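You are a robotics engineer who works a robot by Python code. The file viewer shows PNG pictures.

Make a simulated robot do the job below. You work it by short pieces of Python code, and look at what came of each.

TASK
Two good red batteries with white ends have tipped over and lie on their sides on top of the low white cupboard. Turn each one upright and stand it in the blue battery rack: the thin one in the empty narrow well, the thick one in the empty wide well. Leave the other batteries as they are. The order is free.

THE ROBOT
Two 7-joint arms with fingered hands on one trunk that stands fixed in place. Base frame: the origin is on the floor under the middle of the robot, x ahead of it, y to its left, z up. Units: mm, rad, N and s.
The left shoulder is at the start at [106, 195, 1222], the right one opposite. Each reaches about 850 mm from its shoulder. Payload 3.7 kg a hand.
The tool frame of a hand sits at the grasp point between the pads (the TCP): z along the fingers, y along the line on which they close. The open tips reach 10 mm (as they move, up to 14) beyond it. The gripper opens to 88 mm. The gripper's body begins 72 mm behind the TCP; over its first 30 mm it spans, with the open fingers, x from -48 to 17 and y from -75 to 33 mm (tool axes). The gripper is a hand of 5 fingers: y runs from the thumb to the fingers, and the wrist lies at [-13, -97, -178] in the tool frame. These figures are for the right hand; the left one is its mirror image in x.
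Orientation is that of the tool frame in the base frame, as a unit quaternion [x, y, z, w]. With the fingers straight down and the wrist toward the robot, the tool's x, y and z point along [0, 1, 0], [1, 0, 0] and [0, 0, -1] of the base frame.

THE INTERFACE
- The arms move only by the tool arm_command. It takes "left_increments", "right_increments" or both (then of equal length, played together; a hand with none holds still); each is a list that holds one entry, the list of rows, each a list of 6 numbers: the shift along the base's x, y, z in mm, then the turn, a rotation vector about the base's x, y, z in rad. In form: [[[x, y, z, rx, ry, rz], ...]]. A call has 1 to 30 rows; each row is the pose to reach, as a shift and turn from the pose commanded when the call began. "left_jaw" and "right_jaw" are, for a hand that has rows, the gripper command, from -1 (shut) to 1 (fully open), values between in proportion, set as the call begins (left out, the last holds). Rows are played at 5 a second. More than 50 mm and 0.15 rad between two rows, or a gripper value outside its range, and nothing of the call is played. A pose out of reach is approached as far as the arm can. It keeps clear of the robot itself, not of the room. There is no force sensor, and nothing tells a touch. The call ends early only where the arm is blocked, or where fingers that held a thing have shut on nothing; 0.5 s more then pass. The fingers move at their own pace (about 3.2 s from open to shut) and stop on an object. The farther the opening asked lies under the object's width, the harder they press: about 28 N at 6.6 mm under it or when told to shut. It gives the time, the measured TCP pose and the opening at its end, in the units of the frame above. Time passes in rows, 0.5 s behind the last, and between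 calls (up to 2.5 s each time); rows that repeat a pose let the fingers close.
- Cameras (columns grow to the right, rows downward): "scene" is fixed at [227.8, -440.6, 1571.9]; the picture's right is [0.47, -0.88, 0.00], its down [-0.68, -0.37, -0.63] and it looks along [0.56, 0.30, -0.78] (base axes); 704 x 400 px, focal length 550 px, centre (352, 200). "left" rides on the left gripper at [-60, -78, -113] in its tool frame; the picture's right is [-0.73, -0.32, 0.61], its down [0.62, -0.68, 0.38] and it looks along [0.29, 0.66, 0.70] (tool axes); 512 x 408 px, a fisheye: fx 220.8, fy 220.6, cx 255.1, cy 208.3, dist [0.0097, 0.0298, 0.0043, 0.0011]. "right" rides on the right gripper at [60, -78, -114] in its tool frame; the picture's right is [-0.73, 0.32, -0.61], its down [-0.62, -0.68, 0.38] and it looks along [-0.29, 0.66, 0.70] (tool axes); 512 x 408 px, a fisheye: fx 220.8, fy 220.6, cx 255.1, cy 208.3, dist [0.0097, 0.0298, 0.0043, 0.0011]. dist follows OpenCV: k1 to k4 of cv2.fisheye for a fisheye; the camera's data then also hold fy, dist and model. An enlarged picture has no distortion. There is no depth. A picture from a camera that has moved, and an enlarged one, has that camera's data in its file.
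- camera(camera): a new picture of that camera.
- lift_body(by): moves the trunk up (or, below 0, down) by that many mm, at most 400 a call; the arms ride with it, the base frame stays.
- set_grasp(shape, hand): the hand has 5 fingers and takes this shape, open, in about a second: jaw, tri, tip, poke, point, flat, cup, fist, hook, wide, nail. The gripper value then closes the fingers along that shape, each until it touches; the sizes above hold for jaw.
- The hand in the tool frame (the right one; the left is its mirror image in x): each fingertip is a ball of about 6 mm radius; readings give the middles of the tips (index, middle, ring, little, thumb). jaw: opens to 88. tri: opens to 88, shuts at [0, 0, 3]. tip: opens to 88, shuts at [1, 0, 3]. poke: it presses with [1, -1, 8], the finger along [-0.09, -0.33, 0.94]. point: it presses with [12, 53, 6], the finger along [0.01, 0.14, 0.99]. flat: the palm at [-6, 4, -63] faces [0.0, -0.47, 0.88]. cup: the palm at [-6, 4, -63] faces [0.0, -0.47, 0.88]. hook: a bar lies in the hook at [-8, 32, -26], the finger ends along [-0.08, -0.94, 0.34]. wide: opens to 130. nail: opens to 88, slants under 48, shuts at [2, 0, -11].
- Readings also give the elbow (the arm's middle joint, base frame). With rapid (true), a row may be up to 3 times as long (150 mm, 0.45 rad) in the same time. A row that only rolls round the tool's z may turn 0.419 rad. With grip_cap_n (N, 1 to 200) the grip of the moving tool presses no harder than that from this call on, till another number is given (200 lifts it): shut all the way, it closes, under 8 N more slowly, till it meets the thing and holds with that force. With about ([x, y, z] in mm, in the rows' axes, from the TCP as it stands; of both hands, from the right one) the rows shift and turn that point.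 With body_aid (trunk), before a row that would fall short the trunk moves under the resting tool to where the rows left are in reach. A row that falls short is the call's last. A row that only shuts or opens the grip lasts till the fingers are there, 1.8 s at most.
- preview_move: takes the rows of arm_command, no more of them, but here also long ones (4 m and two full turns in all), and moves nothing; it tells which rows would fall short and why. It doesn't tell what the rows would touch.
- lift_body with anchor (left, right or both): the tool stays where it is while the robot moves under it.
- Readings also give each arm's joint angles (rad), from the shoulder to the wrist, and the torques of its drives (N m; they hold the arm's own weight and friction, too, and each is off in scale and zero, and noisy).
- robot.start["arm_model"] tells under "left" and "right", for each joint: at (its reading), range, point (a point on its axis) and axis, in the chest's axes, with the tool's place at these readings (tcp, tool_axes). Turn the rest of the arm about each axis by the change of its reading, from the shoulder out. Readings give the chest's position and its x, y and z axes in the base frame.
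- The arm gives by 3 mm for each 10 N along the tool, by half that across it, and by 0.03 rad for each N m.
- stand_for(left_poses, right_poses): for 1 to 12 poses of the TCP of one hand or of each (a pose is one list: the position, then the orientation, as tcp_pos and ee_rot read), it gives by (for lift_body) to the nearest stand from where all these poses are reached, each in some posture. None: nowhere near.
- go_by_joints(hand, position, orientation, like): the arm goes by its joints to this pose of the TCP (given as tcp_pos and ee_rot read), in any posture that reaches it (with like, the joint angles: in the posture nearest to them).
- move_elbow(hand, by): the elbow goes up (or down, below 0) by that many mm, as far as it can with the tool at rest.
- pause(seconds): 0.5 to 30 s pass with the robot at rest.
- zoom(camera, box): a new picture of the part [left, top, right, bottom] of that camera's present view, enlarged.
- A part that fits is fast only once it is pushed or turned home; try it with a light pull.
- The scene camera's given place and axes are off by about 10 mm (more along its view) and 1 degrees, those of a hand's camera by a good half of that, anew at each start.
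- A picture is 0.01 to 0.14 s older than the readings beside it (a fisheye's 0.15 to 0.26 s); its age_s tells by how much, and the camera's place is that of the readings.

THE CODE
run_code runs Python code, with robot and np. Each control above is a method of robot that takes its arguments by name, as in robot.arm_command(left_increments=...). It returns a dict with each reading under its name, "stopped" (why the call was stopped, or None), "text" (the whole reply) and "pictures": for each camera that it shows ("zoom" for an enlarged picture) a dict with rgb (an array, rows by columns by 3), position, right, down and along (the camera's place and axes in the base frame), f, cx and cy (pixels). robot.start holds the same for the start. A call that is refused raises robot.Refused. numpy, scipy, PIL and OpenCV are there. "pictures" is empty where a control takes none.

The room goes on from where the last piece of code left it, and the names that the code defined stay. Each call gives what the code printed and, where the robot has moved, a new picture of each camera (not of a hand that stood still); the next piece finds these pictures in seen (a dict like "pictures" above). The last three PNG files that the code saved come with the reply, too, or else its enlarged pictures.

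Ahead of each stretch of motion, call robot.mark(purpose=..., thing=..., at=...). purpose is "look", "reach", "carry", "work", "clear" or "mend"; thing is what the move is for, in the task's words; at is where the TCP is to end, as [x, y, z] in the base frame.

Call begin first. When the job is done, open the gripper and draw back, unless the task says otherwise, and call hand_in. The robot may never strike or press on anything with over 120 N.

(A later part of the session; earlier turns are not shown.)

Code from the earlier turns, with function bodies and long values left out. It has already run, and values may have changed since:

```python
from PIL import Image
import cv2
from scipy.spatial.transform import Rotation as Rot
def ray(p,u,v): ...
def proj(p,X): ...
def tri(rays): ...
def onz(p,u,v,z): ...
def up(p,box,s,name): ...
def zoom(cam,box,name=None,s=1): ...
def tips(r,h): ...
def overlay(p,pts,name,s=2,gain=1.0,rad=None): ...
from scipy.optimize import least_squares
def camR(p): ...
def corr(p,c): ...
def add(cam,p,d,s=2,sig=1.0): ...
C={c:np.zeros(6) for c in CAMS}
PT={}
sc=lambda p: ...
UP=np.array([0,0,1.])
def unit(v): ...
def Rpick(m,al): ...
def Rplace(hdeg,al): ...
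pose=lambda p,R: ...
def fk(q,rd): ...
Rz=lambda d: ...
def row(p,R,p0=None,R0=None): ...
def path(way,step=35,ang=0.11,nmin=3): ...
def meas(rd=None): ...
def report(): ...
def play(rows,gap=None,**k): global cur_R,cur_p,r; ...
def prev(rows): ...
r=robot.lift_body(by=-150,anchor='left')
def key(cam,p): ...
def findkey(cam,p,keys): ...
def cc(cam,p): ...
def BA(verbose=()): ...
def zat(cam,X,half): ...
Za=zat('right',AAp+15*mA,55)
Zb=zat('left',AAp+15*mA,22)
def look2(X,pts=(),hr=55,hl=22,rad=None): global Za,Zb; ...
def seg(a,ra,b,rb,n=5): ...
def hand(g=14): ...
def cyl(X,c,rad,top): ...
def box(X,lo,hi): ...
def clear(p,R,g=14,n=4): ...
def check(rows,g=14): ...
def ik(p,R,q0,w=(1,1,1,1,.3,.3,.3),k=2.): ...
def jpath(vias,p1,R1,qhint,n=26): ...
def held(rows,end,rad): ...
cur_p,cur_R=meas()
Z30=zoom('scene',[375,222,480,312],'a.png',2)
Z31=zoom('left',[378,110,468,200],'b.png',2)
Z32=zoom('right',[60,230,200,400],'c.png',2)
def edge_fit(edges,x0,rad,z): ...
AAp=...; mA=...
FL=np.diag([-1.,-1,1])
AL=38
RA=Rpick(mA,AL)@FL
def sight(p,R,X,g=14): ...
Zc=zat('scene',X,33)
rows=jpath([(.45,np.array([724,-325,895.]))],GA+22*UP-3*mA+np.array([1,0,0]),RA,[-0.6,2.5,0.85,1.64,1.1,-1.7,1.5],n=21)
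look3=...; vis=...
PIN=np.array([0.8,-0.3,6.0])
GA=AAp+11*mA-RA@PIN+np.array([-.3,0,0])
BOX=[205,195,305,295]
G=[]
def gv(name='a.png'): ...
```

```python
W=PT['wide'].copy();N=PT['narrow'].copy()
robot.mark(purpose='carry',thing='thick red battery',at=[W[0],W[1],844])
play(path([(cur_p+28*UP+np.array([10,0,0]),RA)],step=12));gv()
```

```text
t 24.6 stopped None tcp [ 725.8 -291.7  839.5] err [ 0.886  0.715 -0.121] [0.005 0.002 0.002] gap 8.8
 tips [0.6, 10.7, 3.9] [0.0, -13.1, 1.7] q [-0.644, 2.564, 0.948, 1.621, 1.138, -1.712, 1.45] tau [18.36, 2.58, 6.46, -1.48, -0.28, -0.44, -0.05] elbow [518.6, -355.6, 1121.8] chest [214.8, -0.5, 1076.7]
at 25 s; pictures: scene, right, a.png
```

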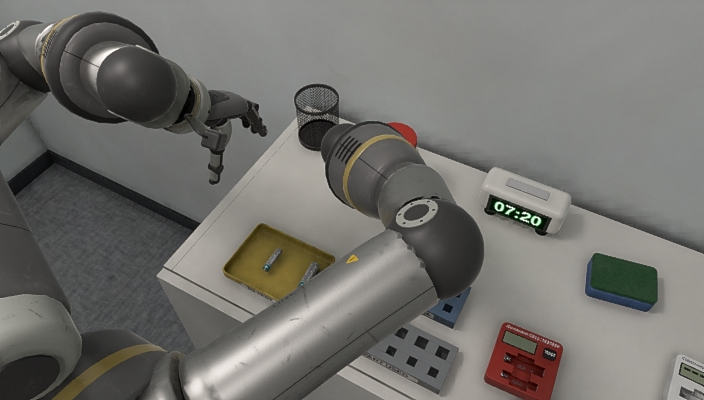

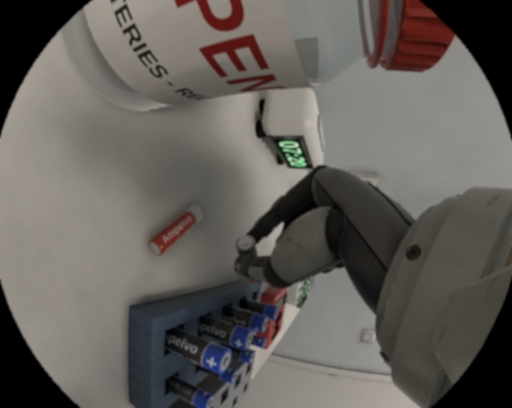

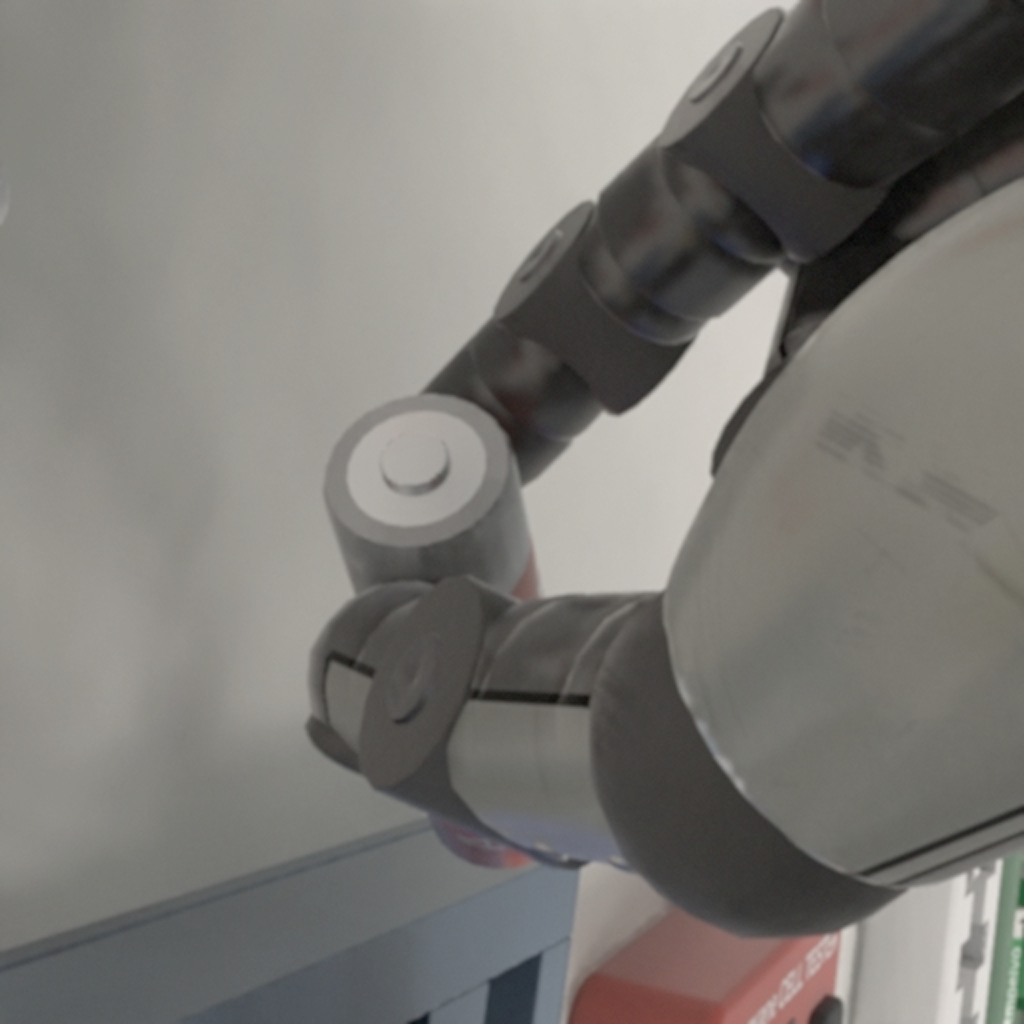

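```python
RP=Rplace(272,AL+4)@FL;PA=np.array([W[0],W[1],802.8+38.3])-RP@PIN
END=PIN+38.3*np.array([-np.cos(np.radians(AL+4)),0,np.sin(np.radians(AL+4))])
for n in range(14,30):
    rows=jpath([(.35,np.array([724,-330,862.])),(.7,np.array([698,-366,877.]))],PA+28*UP,RP,[-0.48,1.72,0.68,1.6,-0.1,0.65,2.5],n=n)
    rv=Rot.from_rotvec(np.array(rows)[:,3:])
    if (rv[1:]*rv[:-1].inv()).magnitude().max()<.145:break
c=held(rows,END,7.2);print(n,c);check(rows[::3])
if c>3 and prev(rows+[row(PA,RP)]):
    play(rows)
    p,R=meas();X=p+R@PIN
    look3(X-28*UP,[p+R@END,X+11*UP],hr=70,hl=22);gv('d.png');overlay(cc('right',Za),[p+R@END,X+11*UP]+[PT[k] for k in PT if k[0] in 'Aawnc'],'a.png',gain=1.6)
```

```text
q1 [-0.38  1.64  0.76  1.66 -0.55  0.67  2.92] 0.01
max step 13.08344139766231 0.27465738548916263
q1 [-0.38  1.64  0.76  1.66 -0.55  0.67  2.92] 0.01
max step 12.361491642384623 0.2543340328989316
q1 [-0.38  1.64  0.76  1.66 -0.55  0.67  2.92] 0.01
max step 11.301871742590754 0.23639710418690357
q1 [-0.38  1.64  0.76  1.66 -0.55  0.67  2.92] 0.01
max step 10.725629505523745 0.22052154606346758
q1 [-0.38  1.64  0.76  1.66 -0.55  0.67  2.92] 0.01
max step 9.937477304992706 0.2065104593971097
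q1 [-0.38  1.64  0.76  1.66 -0.55  0.67  2.92] 0.01
max step 9.47027567599825 0.19411552169051646
q1 [-0.38  1.64  0.76  1.66 -0.55  0.67  2.92] 0.01
max step 8.861967142343953 0.18359445583728212
q1 [-0.38  1.64  0.76  1.66 -0.55  0.67  2.92] 0.01
max step 8.47698376138212 0.17408798380943624
q1 [-0.38  1.64  0.76  1.66 -0.55  0.67  2.92] 0.01
max step 7.993707382151744 0.16537007683230995
q1 [-0.38  1.64  0.76  1.66 -0.55  0.67  2.92] 0.01
max step 7.671690521944517 0.15740361992989138
q1 [-0.38  1.64  0.76  1.66 -0.55  0.67  2.92] 0.01
max step 7.278733567208136 0.1501218501996032
q1 [-0.38  1.64  0.76  1.66 -0.55  0.67  2.92] 0.01
max step 7.005766692160968 0.14371015249865376
25 4.599999999999841
[ 725. -294.  841.] [(23.8, 'thumb', 'rack'), (27.6, 'thumb', 'A2')]
[ 725. -306.  849.] [(23.4, 'thumb', 'A3'), (27.9, 'thumb', 'A2')]
[ 724. -320.  857.] [(22.5, 'thumb', 'A3'), (27.6, 'thumb', 'A4')]
[ 723. -335.  864.] [(21.6, 'thumb', 'A4'), (28.9, 'thumb', 'A3')]
[ 715. -351.  872.] [(19.9, 'thumb', 'A4'), (38.9, 'thumb', 'A3')]
[ 702. -364.  877.] [(23.6, 'thumb', 'A4'), (44.7, 'thumb', 'rack')]
[ 690. -368.  877.] [(21.1, 'thumb', 'A4'), (43.1, 'idx', 'A4')]
[ 677. -369.  875.] [(21.1, 'thumb', 'A4'), (32.7, 'idx', 'A4')]
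[ 667. -370.  873.] [(24.3, 'thumb', 'A4'), (25.2, 'idx', 'A4')]
26 every row is in reach
right fingertips at the last pose, as now bent (base frame): [[677.0, -365.0, 842.0], [666.0, -406.0, 869.0], [664.0, -421.0, 863.0], [663.0, -431.0, 859.0], [654.0, -368.0, 843.0]]
t 29.9 stopped None tcp [ 667.6 -367.3  871.2] err [ 0.52   2.355 -1.32 ] [-0.     0.     0.002] gap 8.4
 tips [0.7, 9.3, 4.9] [-1.0, -13.5, 3.2] q [-0.611, 1.628, 1.016, 1.662, -0.588, 0.681, 2.946] tau [9.04, 6.69, 7.57, -0.05, 0.17, -0.18, 0.05] elbow [276.8, -526.5, 1060.9] chest [215.3, -0.5, 1076.2]
at 30 s; pictures: scene, right, c.png, d.png, a.png
```

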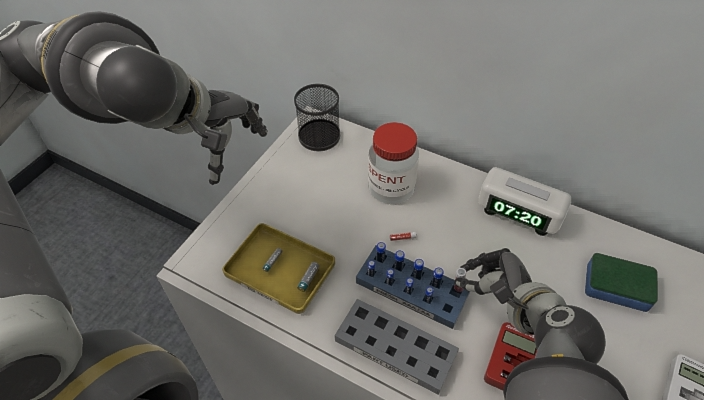

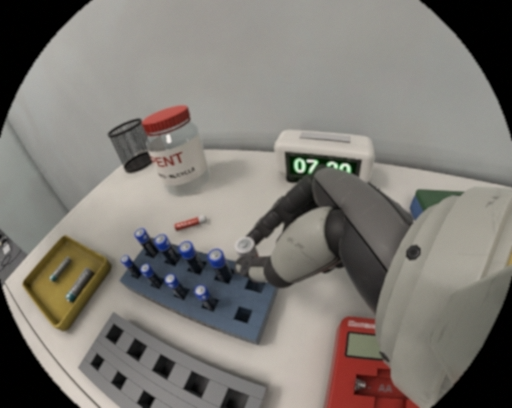

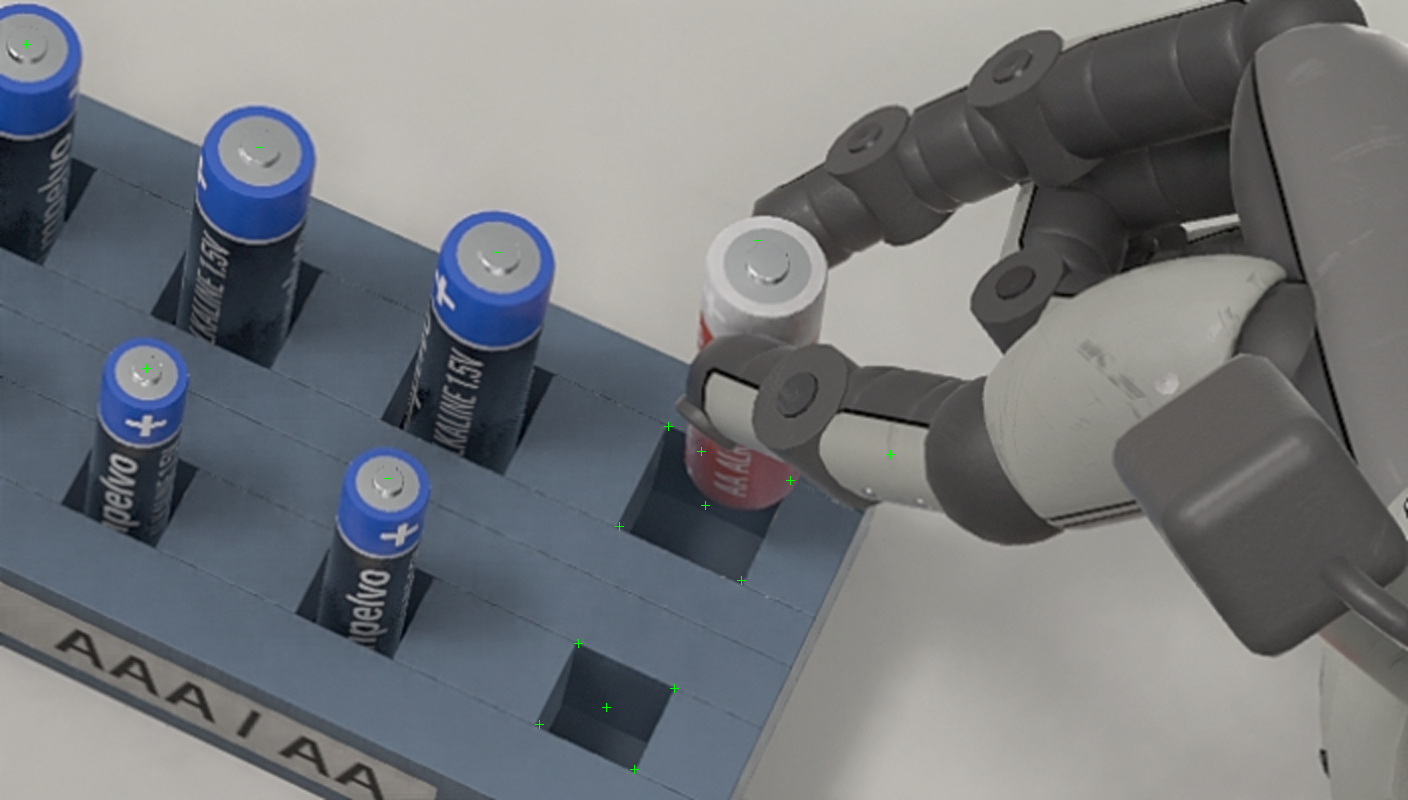

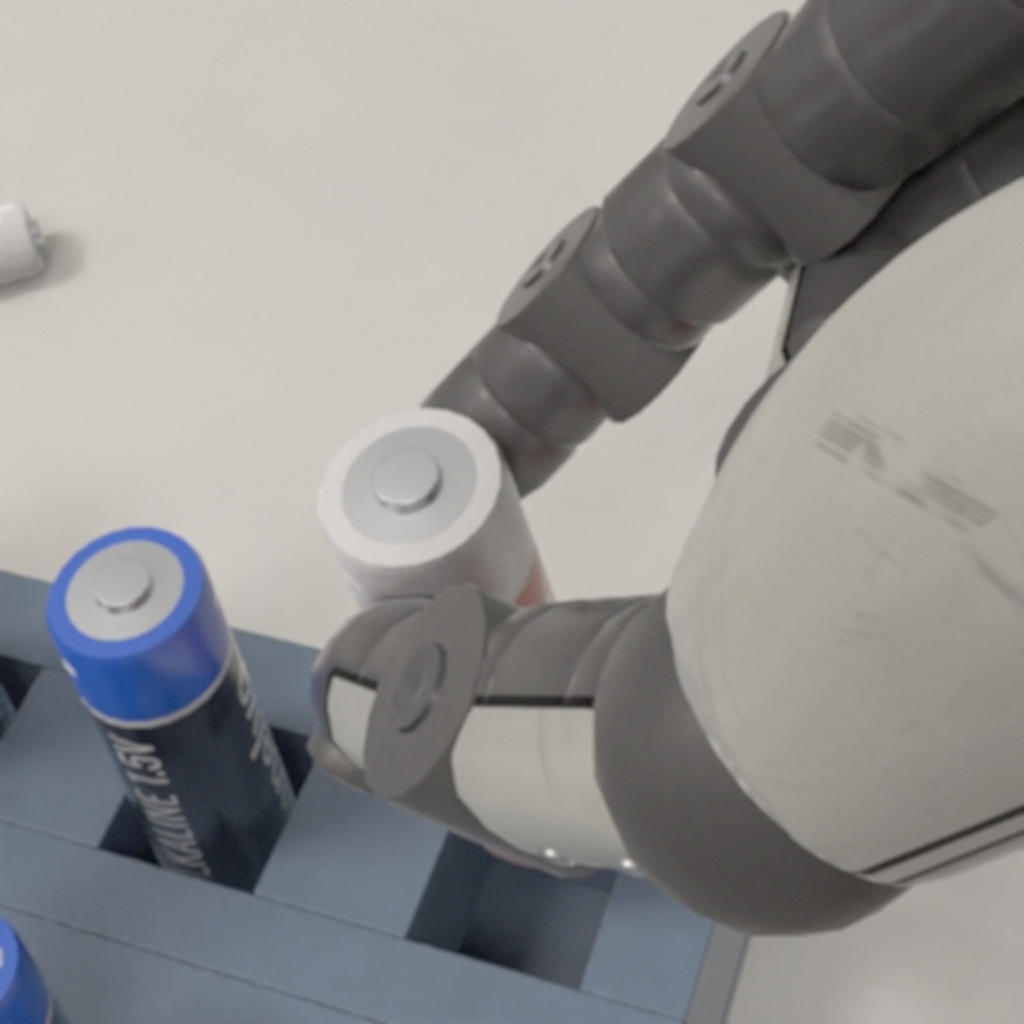

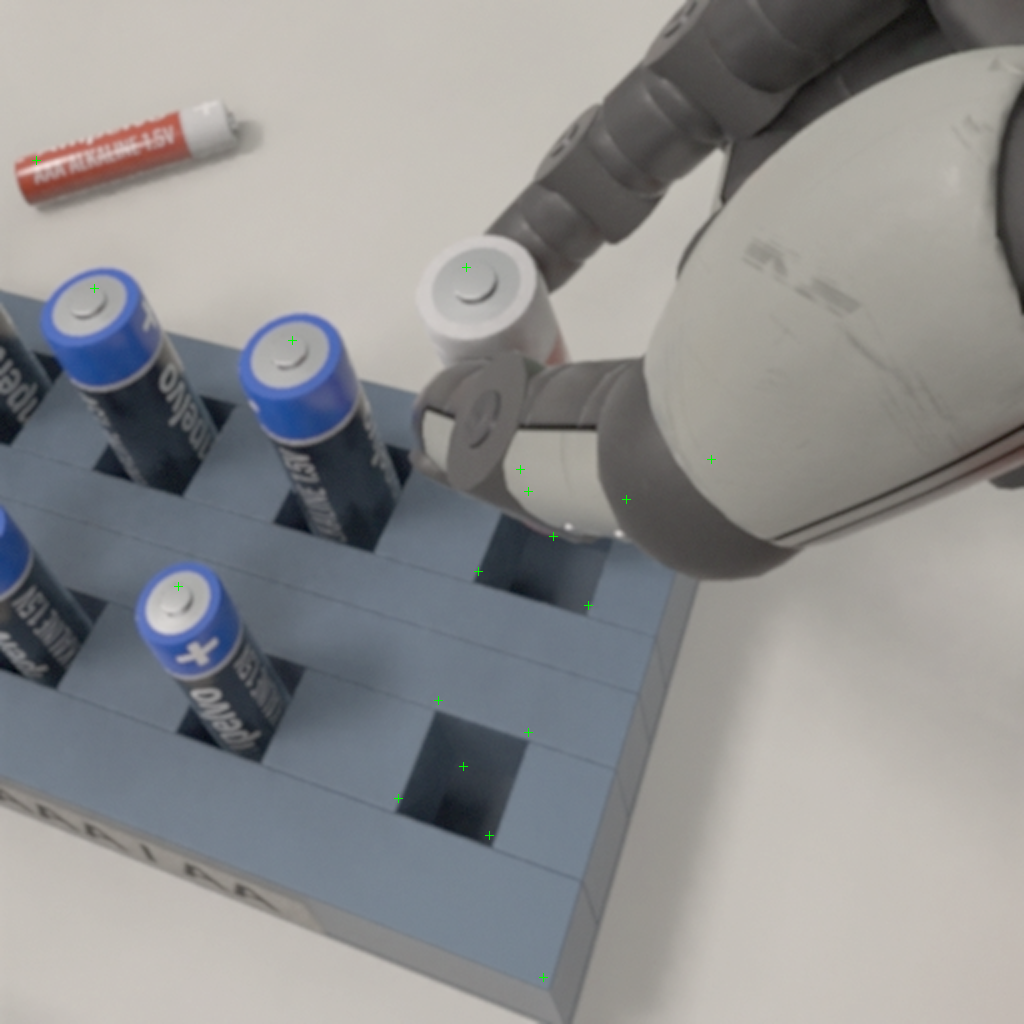

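```python
Zb=zat('left',W+28*UP,24);overlay(cc('left',Zb),[PT[k] for k in PT if k[0] in 'Aawnc'],'b.png',gain=1.5)
print(Zb['f'],Zb['age_s'],Zc['age_s'],Za['age_s'])
```

```text
749.5 0.185 0.1 0.196
at 30 s; pictures: b.png
```

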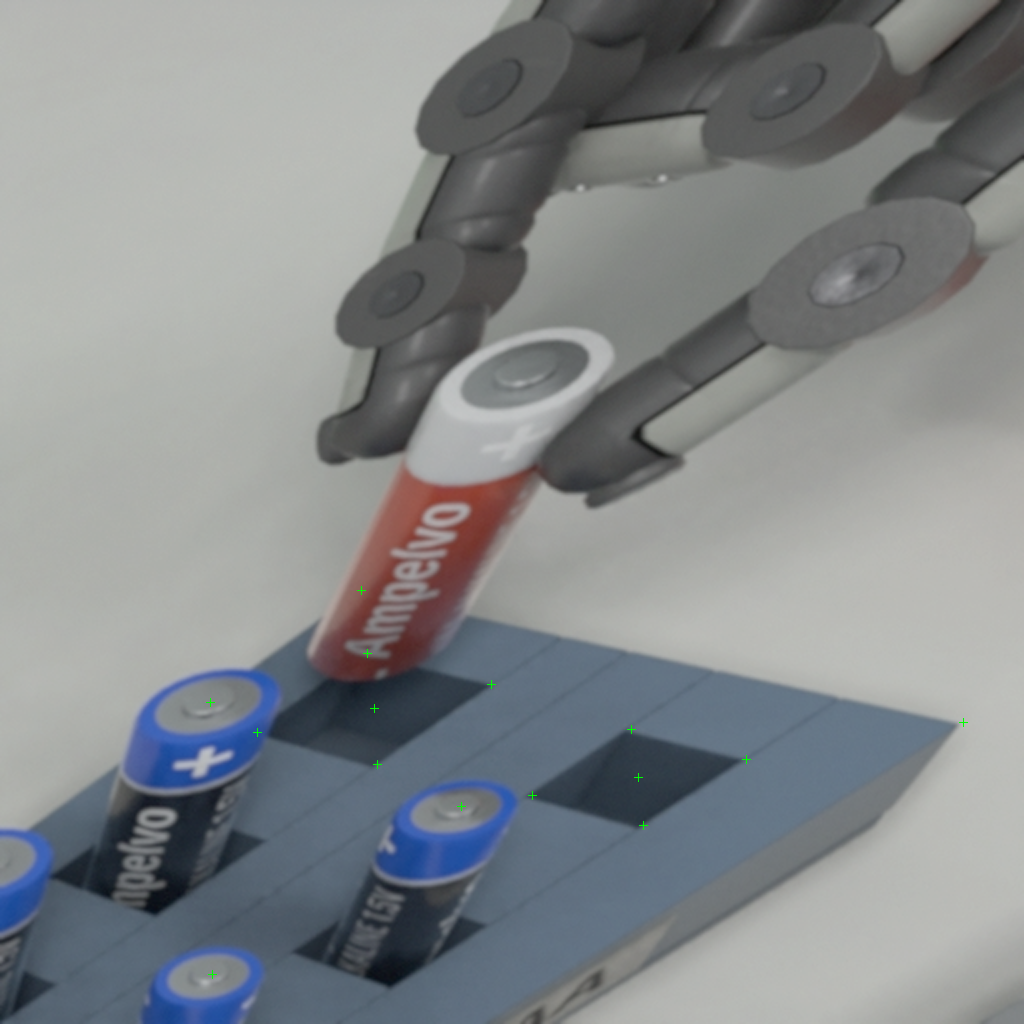

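```python
def circ(c,d,rad,n=720):
    a=unit(np.cross(d,[1,0.1,0]));b=np.cross(d,a);t=np.linspace(0,2*np.pi,n)[:,None];return c+rad*(np.cos(t)*a+np.sin(t)*b)
def cylfit(views,top0,rad,L):
    def un(x): d=unit([x[3],x[4],-1]);return x[:3],d
    def f(x):
        T,d=un(x);out=[]
        for cam,p,sh,top,edges,rim in views:
            q=cc(cam,p);sh=np.array(sh,float)
            if top is not None:
                o,e=ray(q,*((top+sh)/2));out+=list(1.5*np.cross(T-o,e))
            for uv in edges:
                o,e=ray(q,*((uv+sh)/2));out.append(abs((T-o)@unit(np.cross(e,d)))-rad)
            for uv in rim:
                o,e=ray(q,*((uv+sh)/2));Bc=T+L*d;X=o+e*((Bc-o)@d)/(e@d);out.append(np.linalg.norm(X-Bc)-rad)
        return out
    s=least_squares(f,np.r_[top0,0,0]);T,d=un(s.x);print('res',s.fun.round(1));print('top',T,'bottom',T+L*d,'dir',d);return T,d
p,R=meas()
T,d=cylfit([('left',Zb,(3,-1.5),(527,375),[(407,460),(313,645),(535,492),(462,625)],[(350,681),(320,672),(420,662)]),('scene',Zc,(0,-1),(766,266),[(700,315),(686,450),(822,320)],[(745,509),(700,491),(785,495)])],p+R@PIN+11*UP,7.05,49.0)
print(2*proj(cc('right',Za),T),'obs+shift',(477+2,288-11),'well',W,np.mean([PT['w%d'%i] for i in (1,2,3,4)],0))
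print('in tool',R.T@(T-p),R.T@d)
```

```text
res [-0.2 -0.3  0.2 -0.1  0.1 -0.7 -0.2 -0.3 -0.2 -1.  -0.1  0.7  0.   0.1  0.3  0.   0.6  0.9  0.1]
top [ 665.768 -364.234  877.471] bottom [ 670.225 -367.236  828.766] dir [ 0.091 -0.061 -0.994]
[[479.255 287.938]] obs+shift (479, 277) well [ 666.605 -364.674  819.022] [ 666.846 -364.522  818.994]
in tool [ 6.755 -1.719 -1.87 ] [-0.782  0.089  0.617]
at 30 s; pictures: none, as the robot has not moved
```

```python
W=(W+np.mean([PT['w%d'%i] for i in (1,2,3,4)],0))/2
def align(Bot,d,target,yaw=0,fr=(.4,.8,.98,1)):
    rv=np.cross(d,-UP);dR=Rot.from_euler('z',yaw,degrees=True)*Rot.from_rotvec(rv);p,R=meas()
    dp=target-(p+dR.apply(Bot-p));print('dp',dp,'rot',dR.as_rotvec())
    return [[float(v) for v in f*np.r_[dp,dR.as_rotvec()]] for f in fr]
rows=align(T+49*d+np.array([-.3,0,-.7]),d,W+3*UP,yaw=3)
def showfit(T,d,rad,L,X,hl=22,hs=30):
    global Za,Zb,Zc
    for cam,h,nm in (('right',60,'a.png'),('left',hl,'b.png'),('scene',hs,'c.png')):
        z=zat(cam,X,h);q=cc(cam,z)
        overlay(q,[PT[k] for k in PT if k[0] in 'Aawnc'],nm,gain=1.5)
        im=np.array(Image.open(nm))
        for c_ in (T,T+L*d):
            for u in 2*proj(q,circ(c_,d,rad,25)): cv2.circle(im,(int(u[0]),int(u[1])),1,(255,255,0),-1)
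        Image.fromarray(im).save(nm)
        if cam=='right':Za=z
        elif cam=='left':Zb=z
        else:Zc=z
if prev(rows):
    play(rows);showfit(W+52*UP,-UP,7.05,49,W+25*UP)
```

```text
dp [ 0.865  0.082 -6.11 ] rot [0.059 0.093 0.052]
4 every row is in reach
right fingertips at the last pose, as now bent (base frame): [[677.0, -364.0, 864.0], [671.0, -407.0, 888.0], [669.0, -422.0, 882.0], [669.0, -432.0, 877.0], [654.0, -368.0, 865.0]]
t 30.8 stopped None tcp [ 668.2 -368.5  865.6] err [ 0.255  1.073 -0.81 ] [-0.003 -0.002 -0.001] gap 8.3
 tips [0.7, 9.3, 4.9] [0.5, -14.0, 3.1] q [-0.635, 1.693, 1.0, 1.564, -0.483, 0.796, 2.916] tau [10.1, 5.97, 7.19, -0.4, 0.28, -0.13, 0.05] elbow [296.4, -519.5, 1066.0] chest [215.2, -0.5, 1076.3]
at 31 s; pictures: scene, right, a.png, b.png, c.png
```

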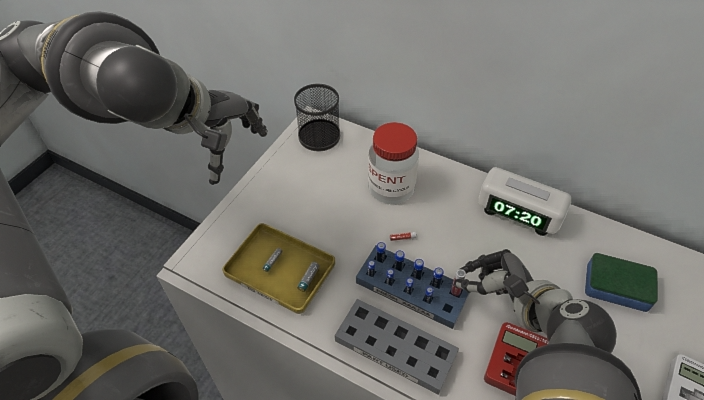

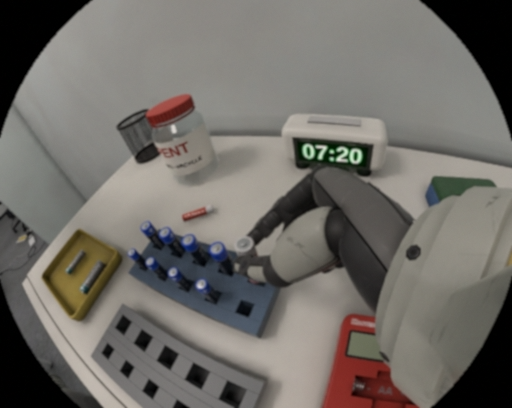

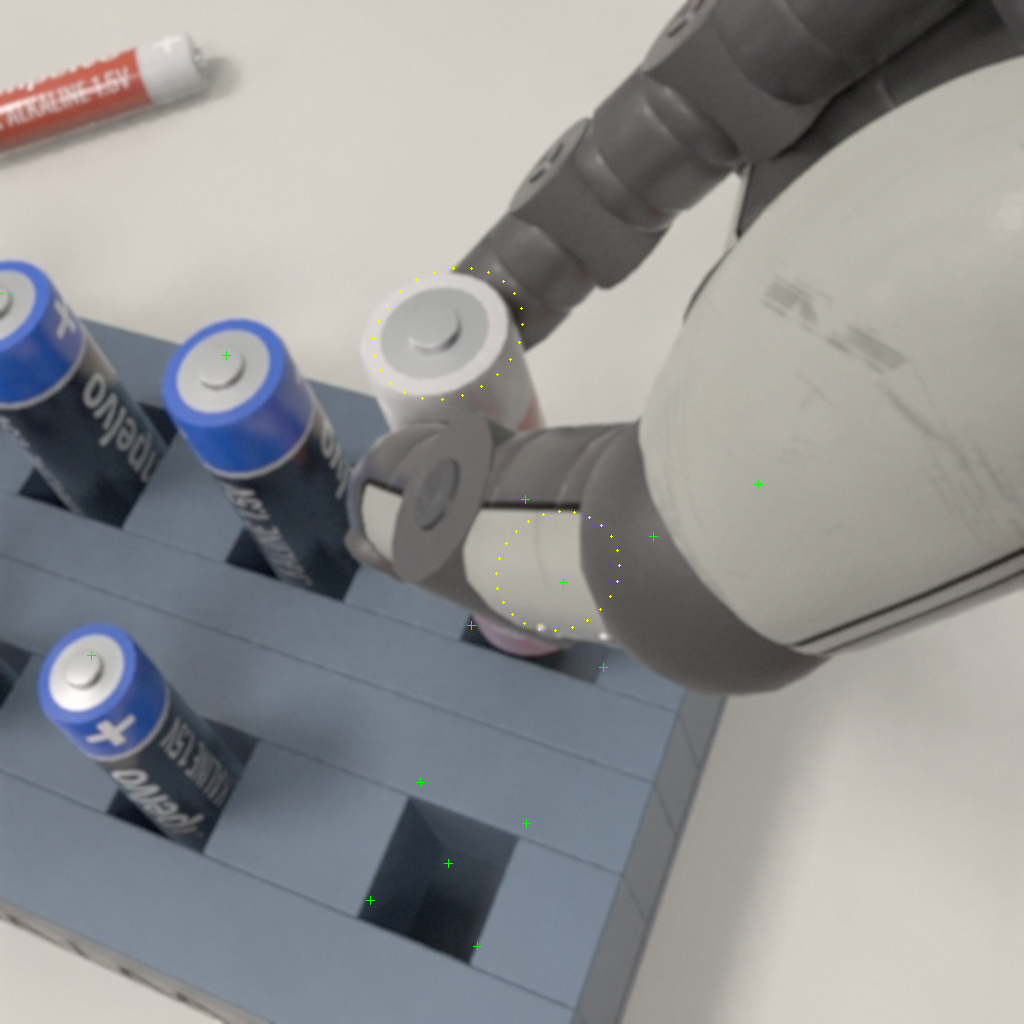

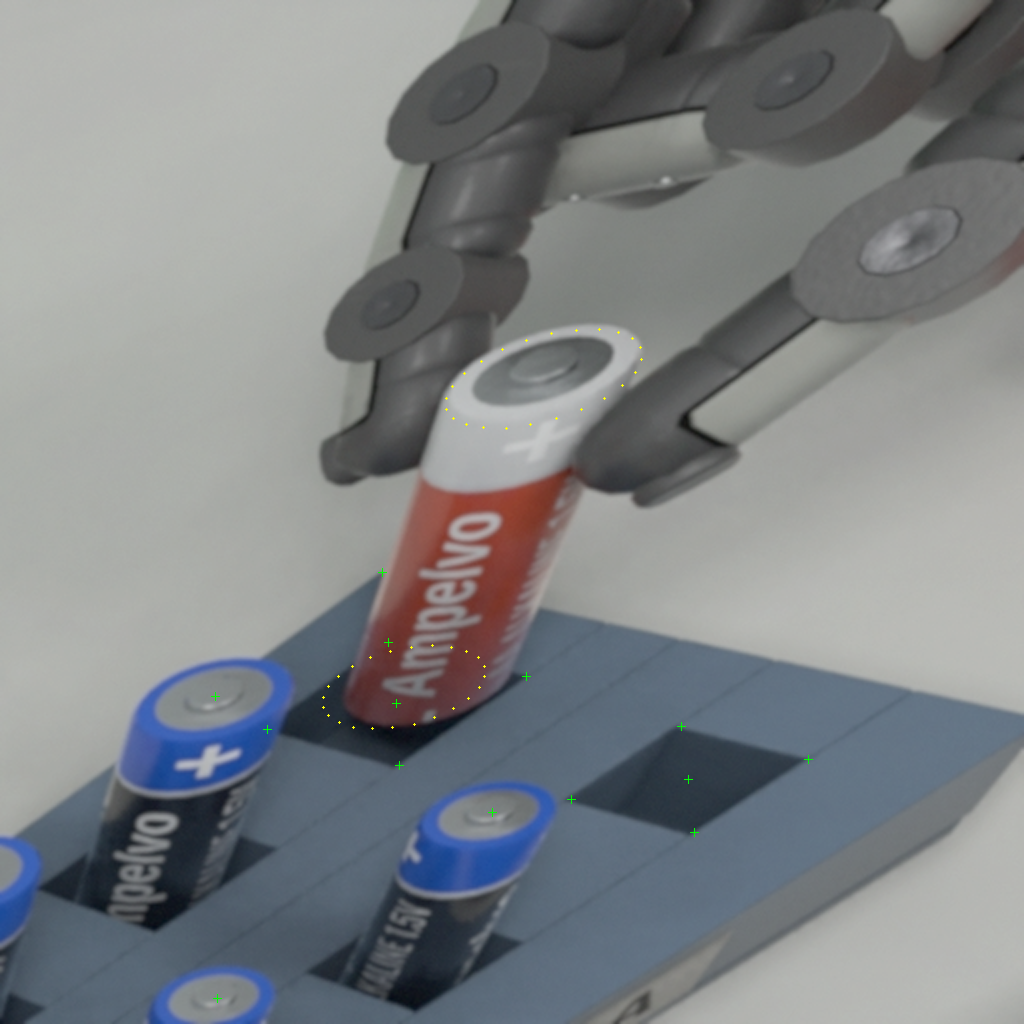

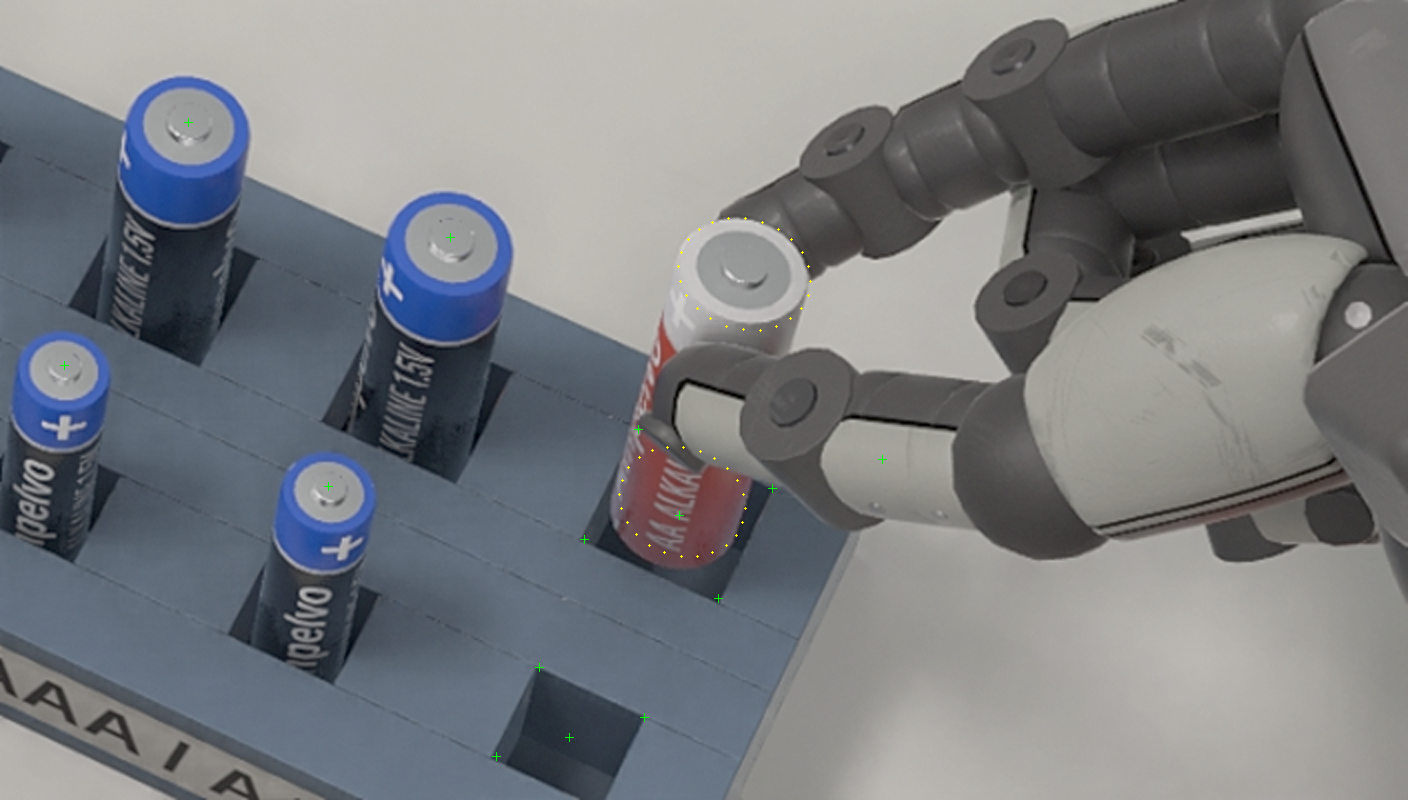

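```python
p,R=meas()
T,d=cylfit([('left',Zb,(3,-1.5),(544,371),[(421,478),(346,700),(575,512),(508,680)],[(385,725),(352,716),(460,714)]),('scene',Zc,(0,-1),(743,271),[(664,320),(613,492),(798,328)],[(675,568),(627,547),(722,553)])],p+R@PIN+11*UP,7.05,49.0)
print('in tool',R.T@(T-p),R.T@d,W,Zb['age_s'],Zc['age_s'],Za['age_s'])
# the right camera's true pose when its picture was taken
ob={'A4':(221,366),'a4':(82,668),'n1':(409,797),'n2':(519,838),'n3':(470,963),'n4':(358,917),'w4':(461,640),'w3':(596,683)}
s=least_squares(lambda x:np.r_[(2*proj(corr(Za,C['right']+x),np.array([PT[k] for k in ob]))-np.array(list(ob.values()))).ravel()/2,x/[3,3,3,.02,.02,.02]],np.zeros(6));print(s.x,s.fun[:16].round(1))
q=corr(Za,C['right']+s.x);print(2*proj(q,T),(435,334))
u=2*proj(q,circ(T+49*d,d,7.05));print(u[u[:,1].argmax()],(530,657))
```

```text
res [ 0.1 -0.1  0.2 -0.1 -0.1 -0.4 -0.1 -0.3 -0.  -0.2  0.   0.4  0.1 -0.3  0.2  0.1  0.1  0.3 -0.2]
top [ 666.377 -364.452  872.574] bottom [ 663.999 -364.576  823.632] dir [-0.049 -0.003 -0.999]
in tool [ 7.95  -2.058 -0.958] [-0.781  0.039  0.623] [ 666.726 -364.598  819.008] 0.156 0.104 0.2
[-2.05   0.099  0.159  0.008  0.012 -0.011] [-0.5 -0.  -0.  -0.2  0.9  0.1 -0.7  0.6 -1.   0.2  1.2 -0.2  0.7 -0.1 -0.6 -0.4]
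[[439.228 337.118]] (435, 334)
[531.653 660.823] (530, 657)
at 31 s; pictures: none, as the robot has not moved
```

```python
gv('d.png')
rows=align(T+49*d+np.array([-.2,0.1,-.3]),unit([-.04,0,-1]),W+1.2*UP,fr=(.7,1,1))
play(rows);gv('d.png')
im=np.concatenate([np.clip(255*(g[1]['rgb'][150:470,130:350]/255.)**.6,0,255).astype(np.uint8) for g in G[-4:]],1)
showfit(W+50.2*UP,-UP,7.05,49,W+25*UP)
Image.fromarray(cv2.resize(im,None,fx=2,fy=2,interpolation=cv2.INTER_CUBIC)).save('d.png')
```

```text
dp [ 1.234 -0.122 -2.982] rot [ 0.   -0.04  0.  ]
t 31.6 stopped None tcp [ 668.4 -369.9  862.2] err [-0.779 -0.205 -1.228] [ 0.002 -0.004 -0.003] gap 8.3
 tips [0.7, 9.3, 4.9] [0.5, -14.0, 3.1] q [-0.654, 1.686, 1.004, 1.566, -0.436, 0.77, 2.84] tau [10.22, 5.09, 7.53, 0.22, 0.29, -0.21, 0.04] elbow [297.8, -525.3, 1062.5] chest [215.1, -0.6, 1076.3]
at 32 s; pictures: scene, b.png, c.png, d.png
```

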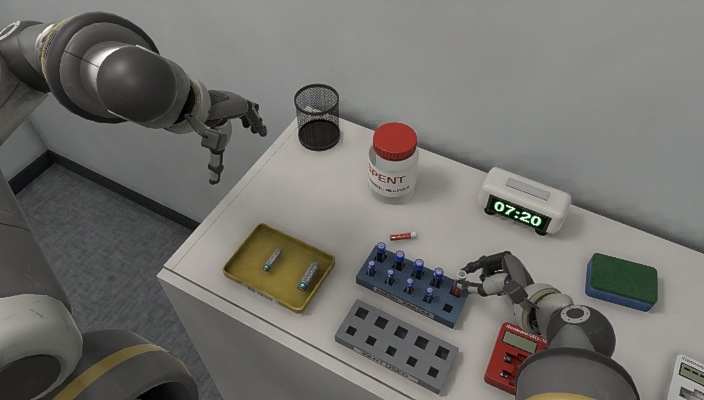

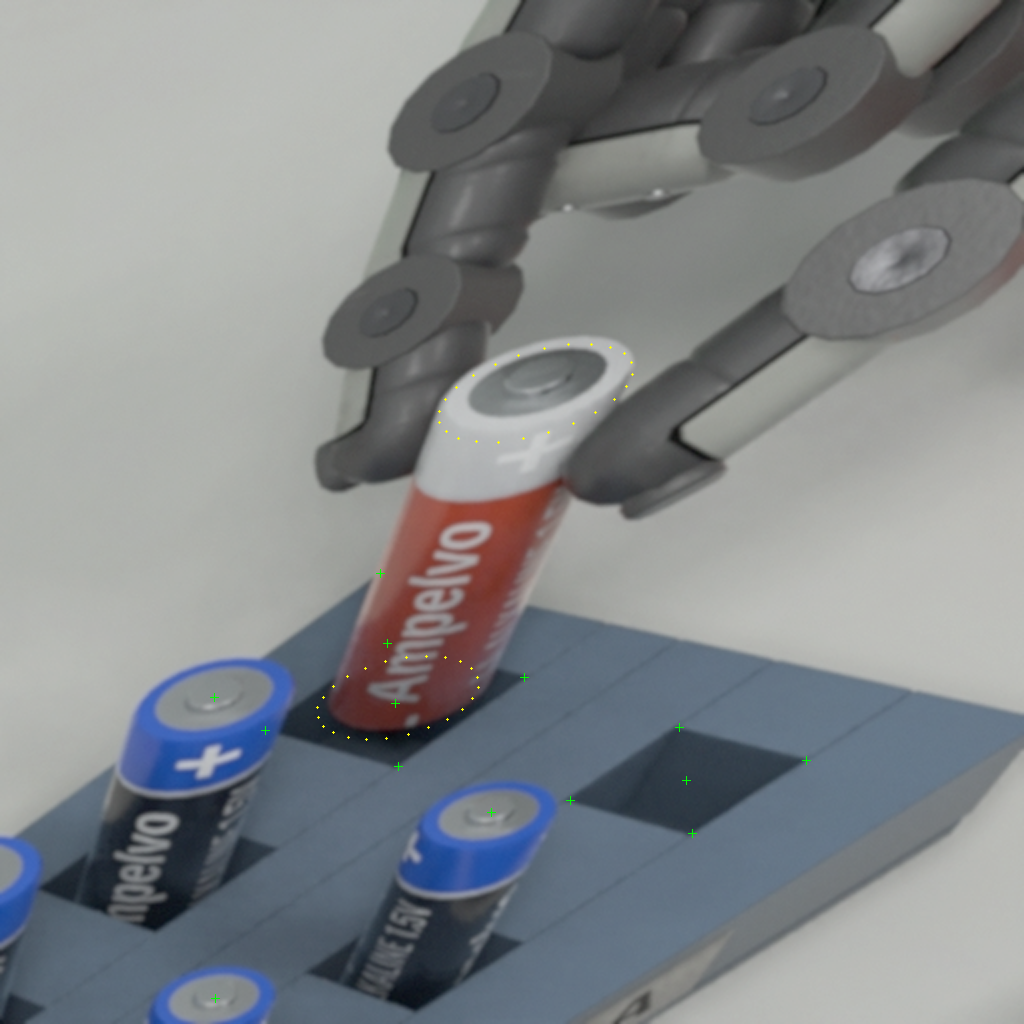

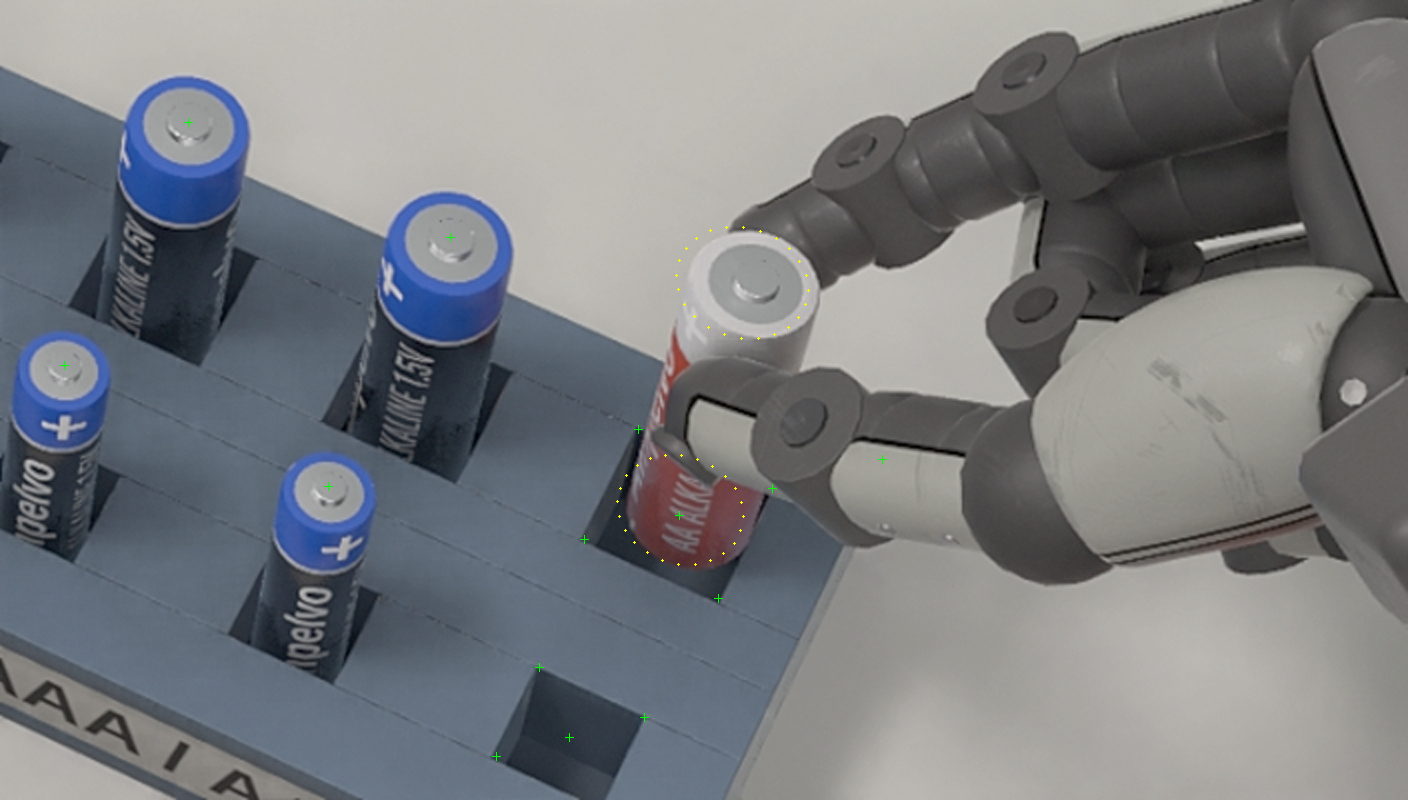

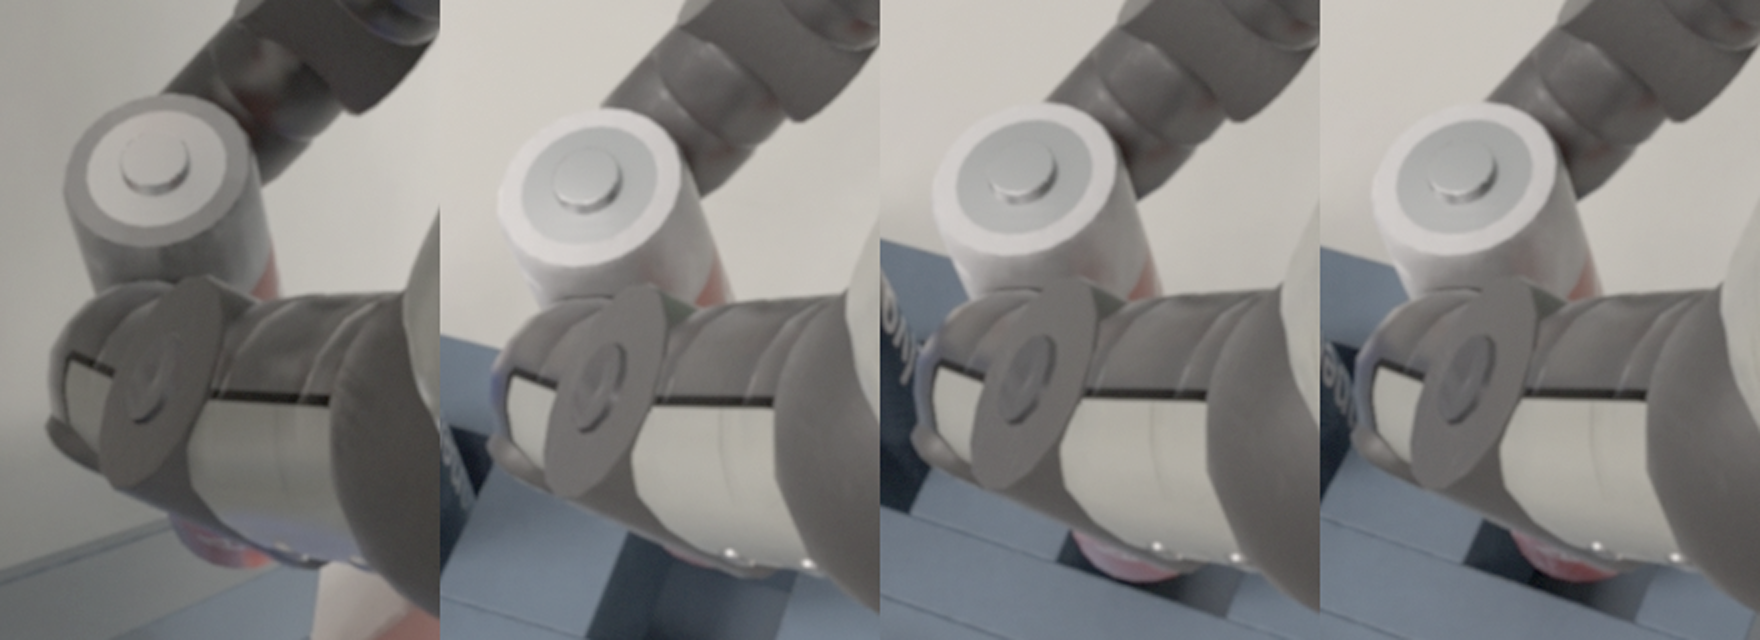

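```python
p,R=meas()
T,d=cylfit([('left',Zb,(2,-1),(538,383),[(414,486),(330,703),(563,520),(493,683)],[(372,730),(337,720),(445,719)]),('scene',Zc,(0,-1),(755,284),[(675,328),(628,497),(809,342),(765,500)],[(688,568),(640,548),(735,555)])],p+R@PIN+11*UP,7.05,49.0)
e=(W-(T+49*d))*[1,1,0];print(e)
assert np.linalg.norm(e)<2.5
play([row(cur_p+e,cur_R),row(cur_p+e-2*UP,cur_R),row(cur_p+e-5.5*UP,cur_R),row(cur_p+e-7*UP,cur_R)])
showfit(W+44*UP,-UP,7.05,49,W+25*UP)
```

```text
res [ 0.2 -0.   0.1 -0.2 -0.1 -0.3  0.2 -0.2 -0.   0.  -0.   0.2  0.  -0.1  0.1  0.1  0.4 -0.3  0.3 -0.3]
top [ 667.197 -365.846  869.661] bottom [ 666.263 -365.874  820.67 ] dir [-0.019 -0.001 -1.   ]
[ 0.463  1.276 -0.   ]
t 32.9 stopped None tcp [ 670.9 -368.7  856.9] err [ 1.259 -0.281  0.472] [ 0.003 -0.006 -0.003] gap 7.2
 tips [0.9, 8.8, 2.6] [0.6, -13.5, 2.8] q [-0.67, 1.7, 0.995, 1.555, -0.408, 0.756, 2.812] tau [8.22, 6.04, 6.29, -0.45, 0.12, -0.06, -0.09] elbow [297.4, -521.9, 1062.6] chest [214.9, -0.5, 1076.3]
at 33 s; pictures: scene, right, a.png, b.png, c.png
```

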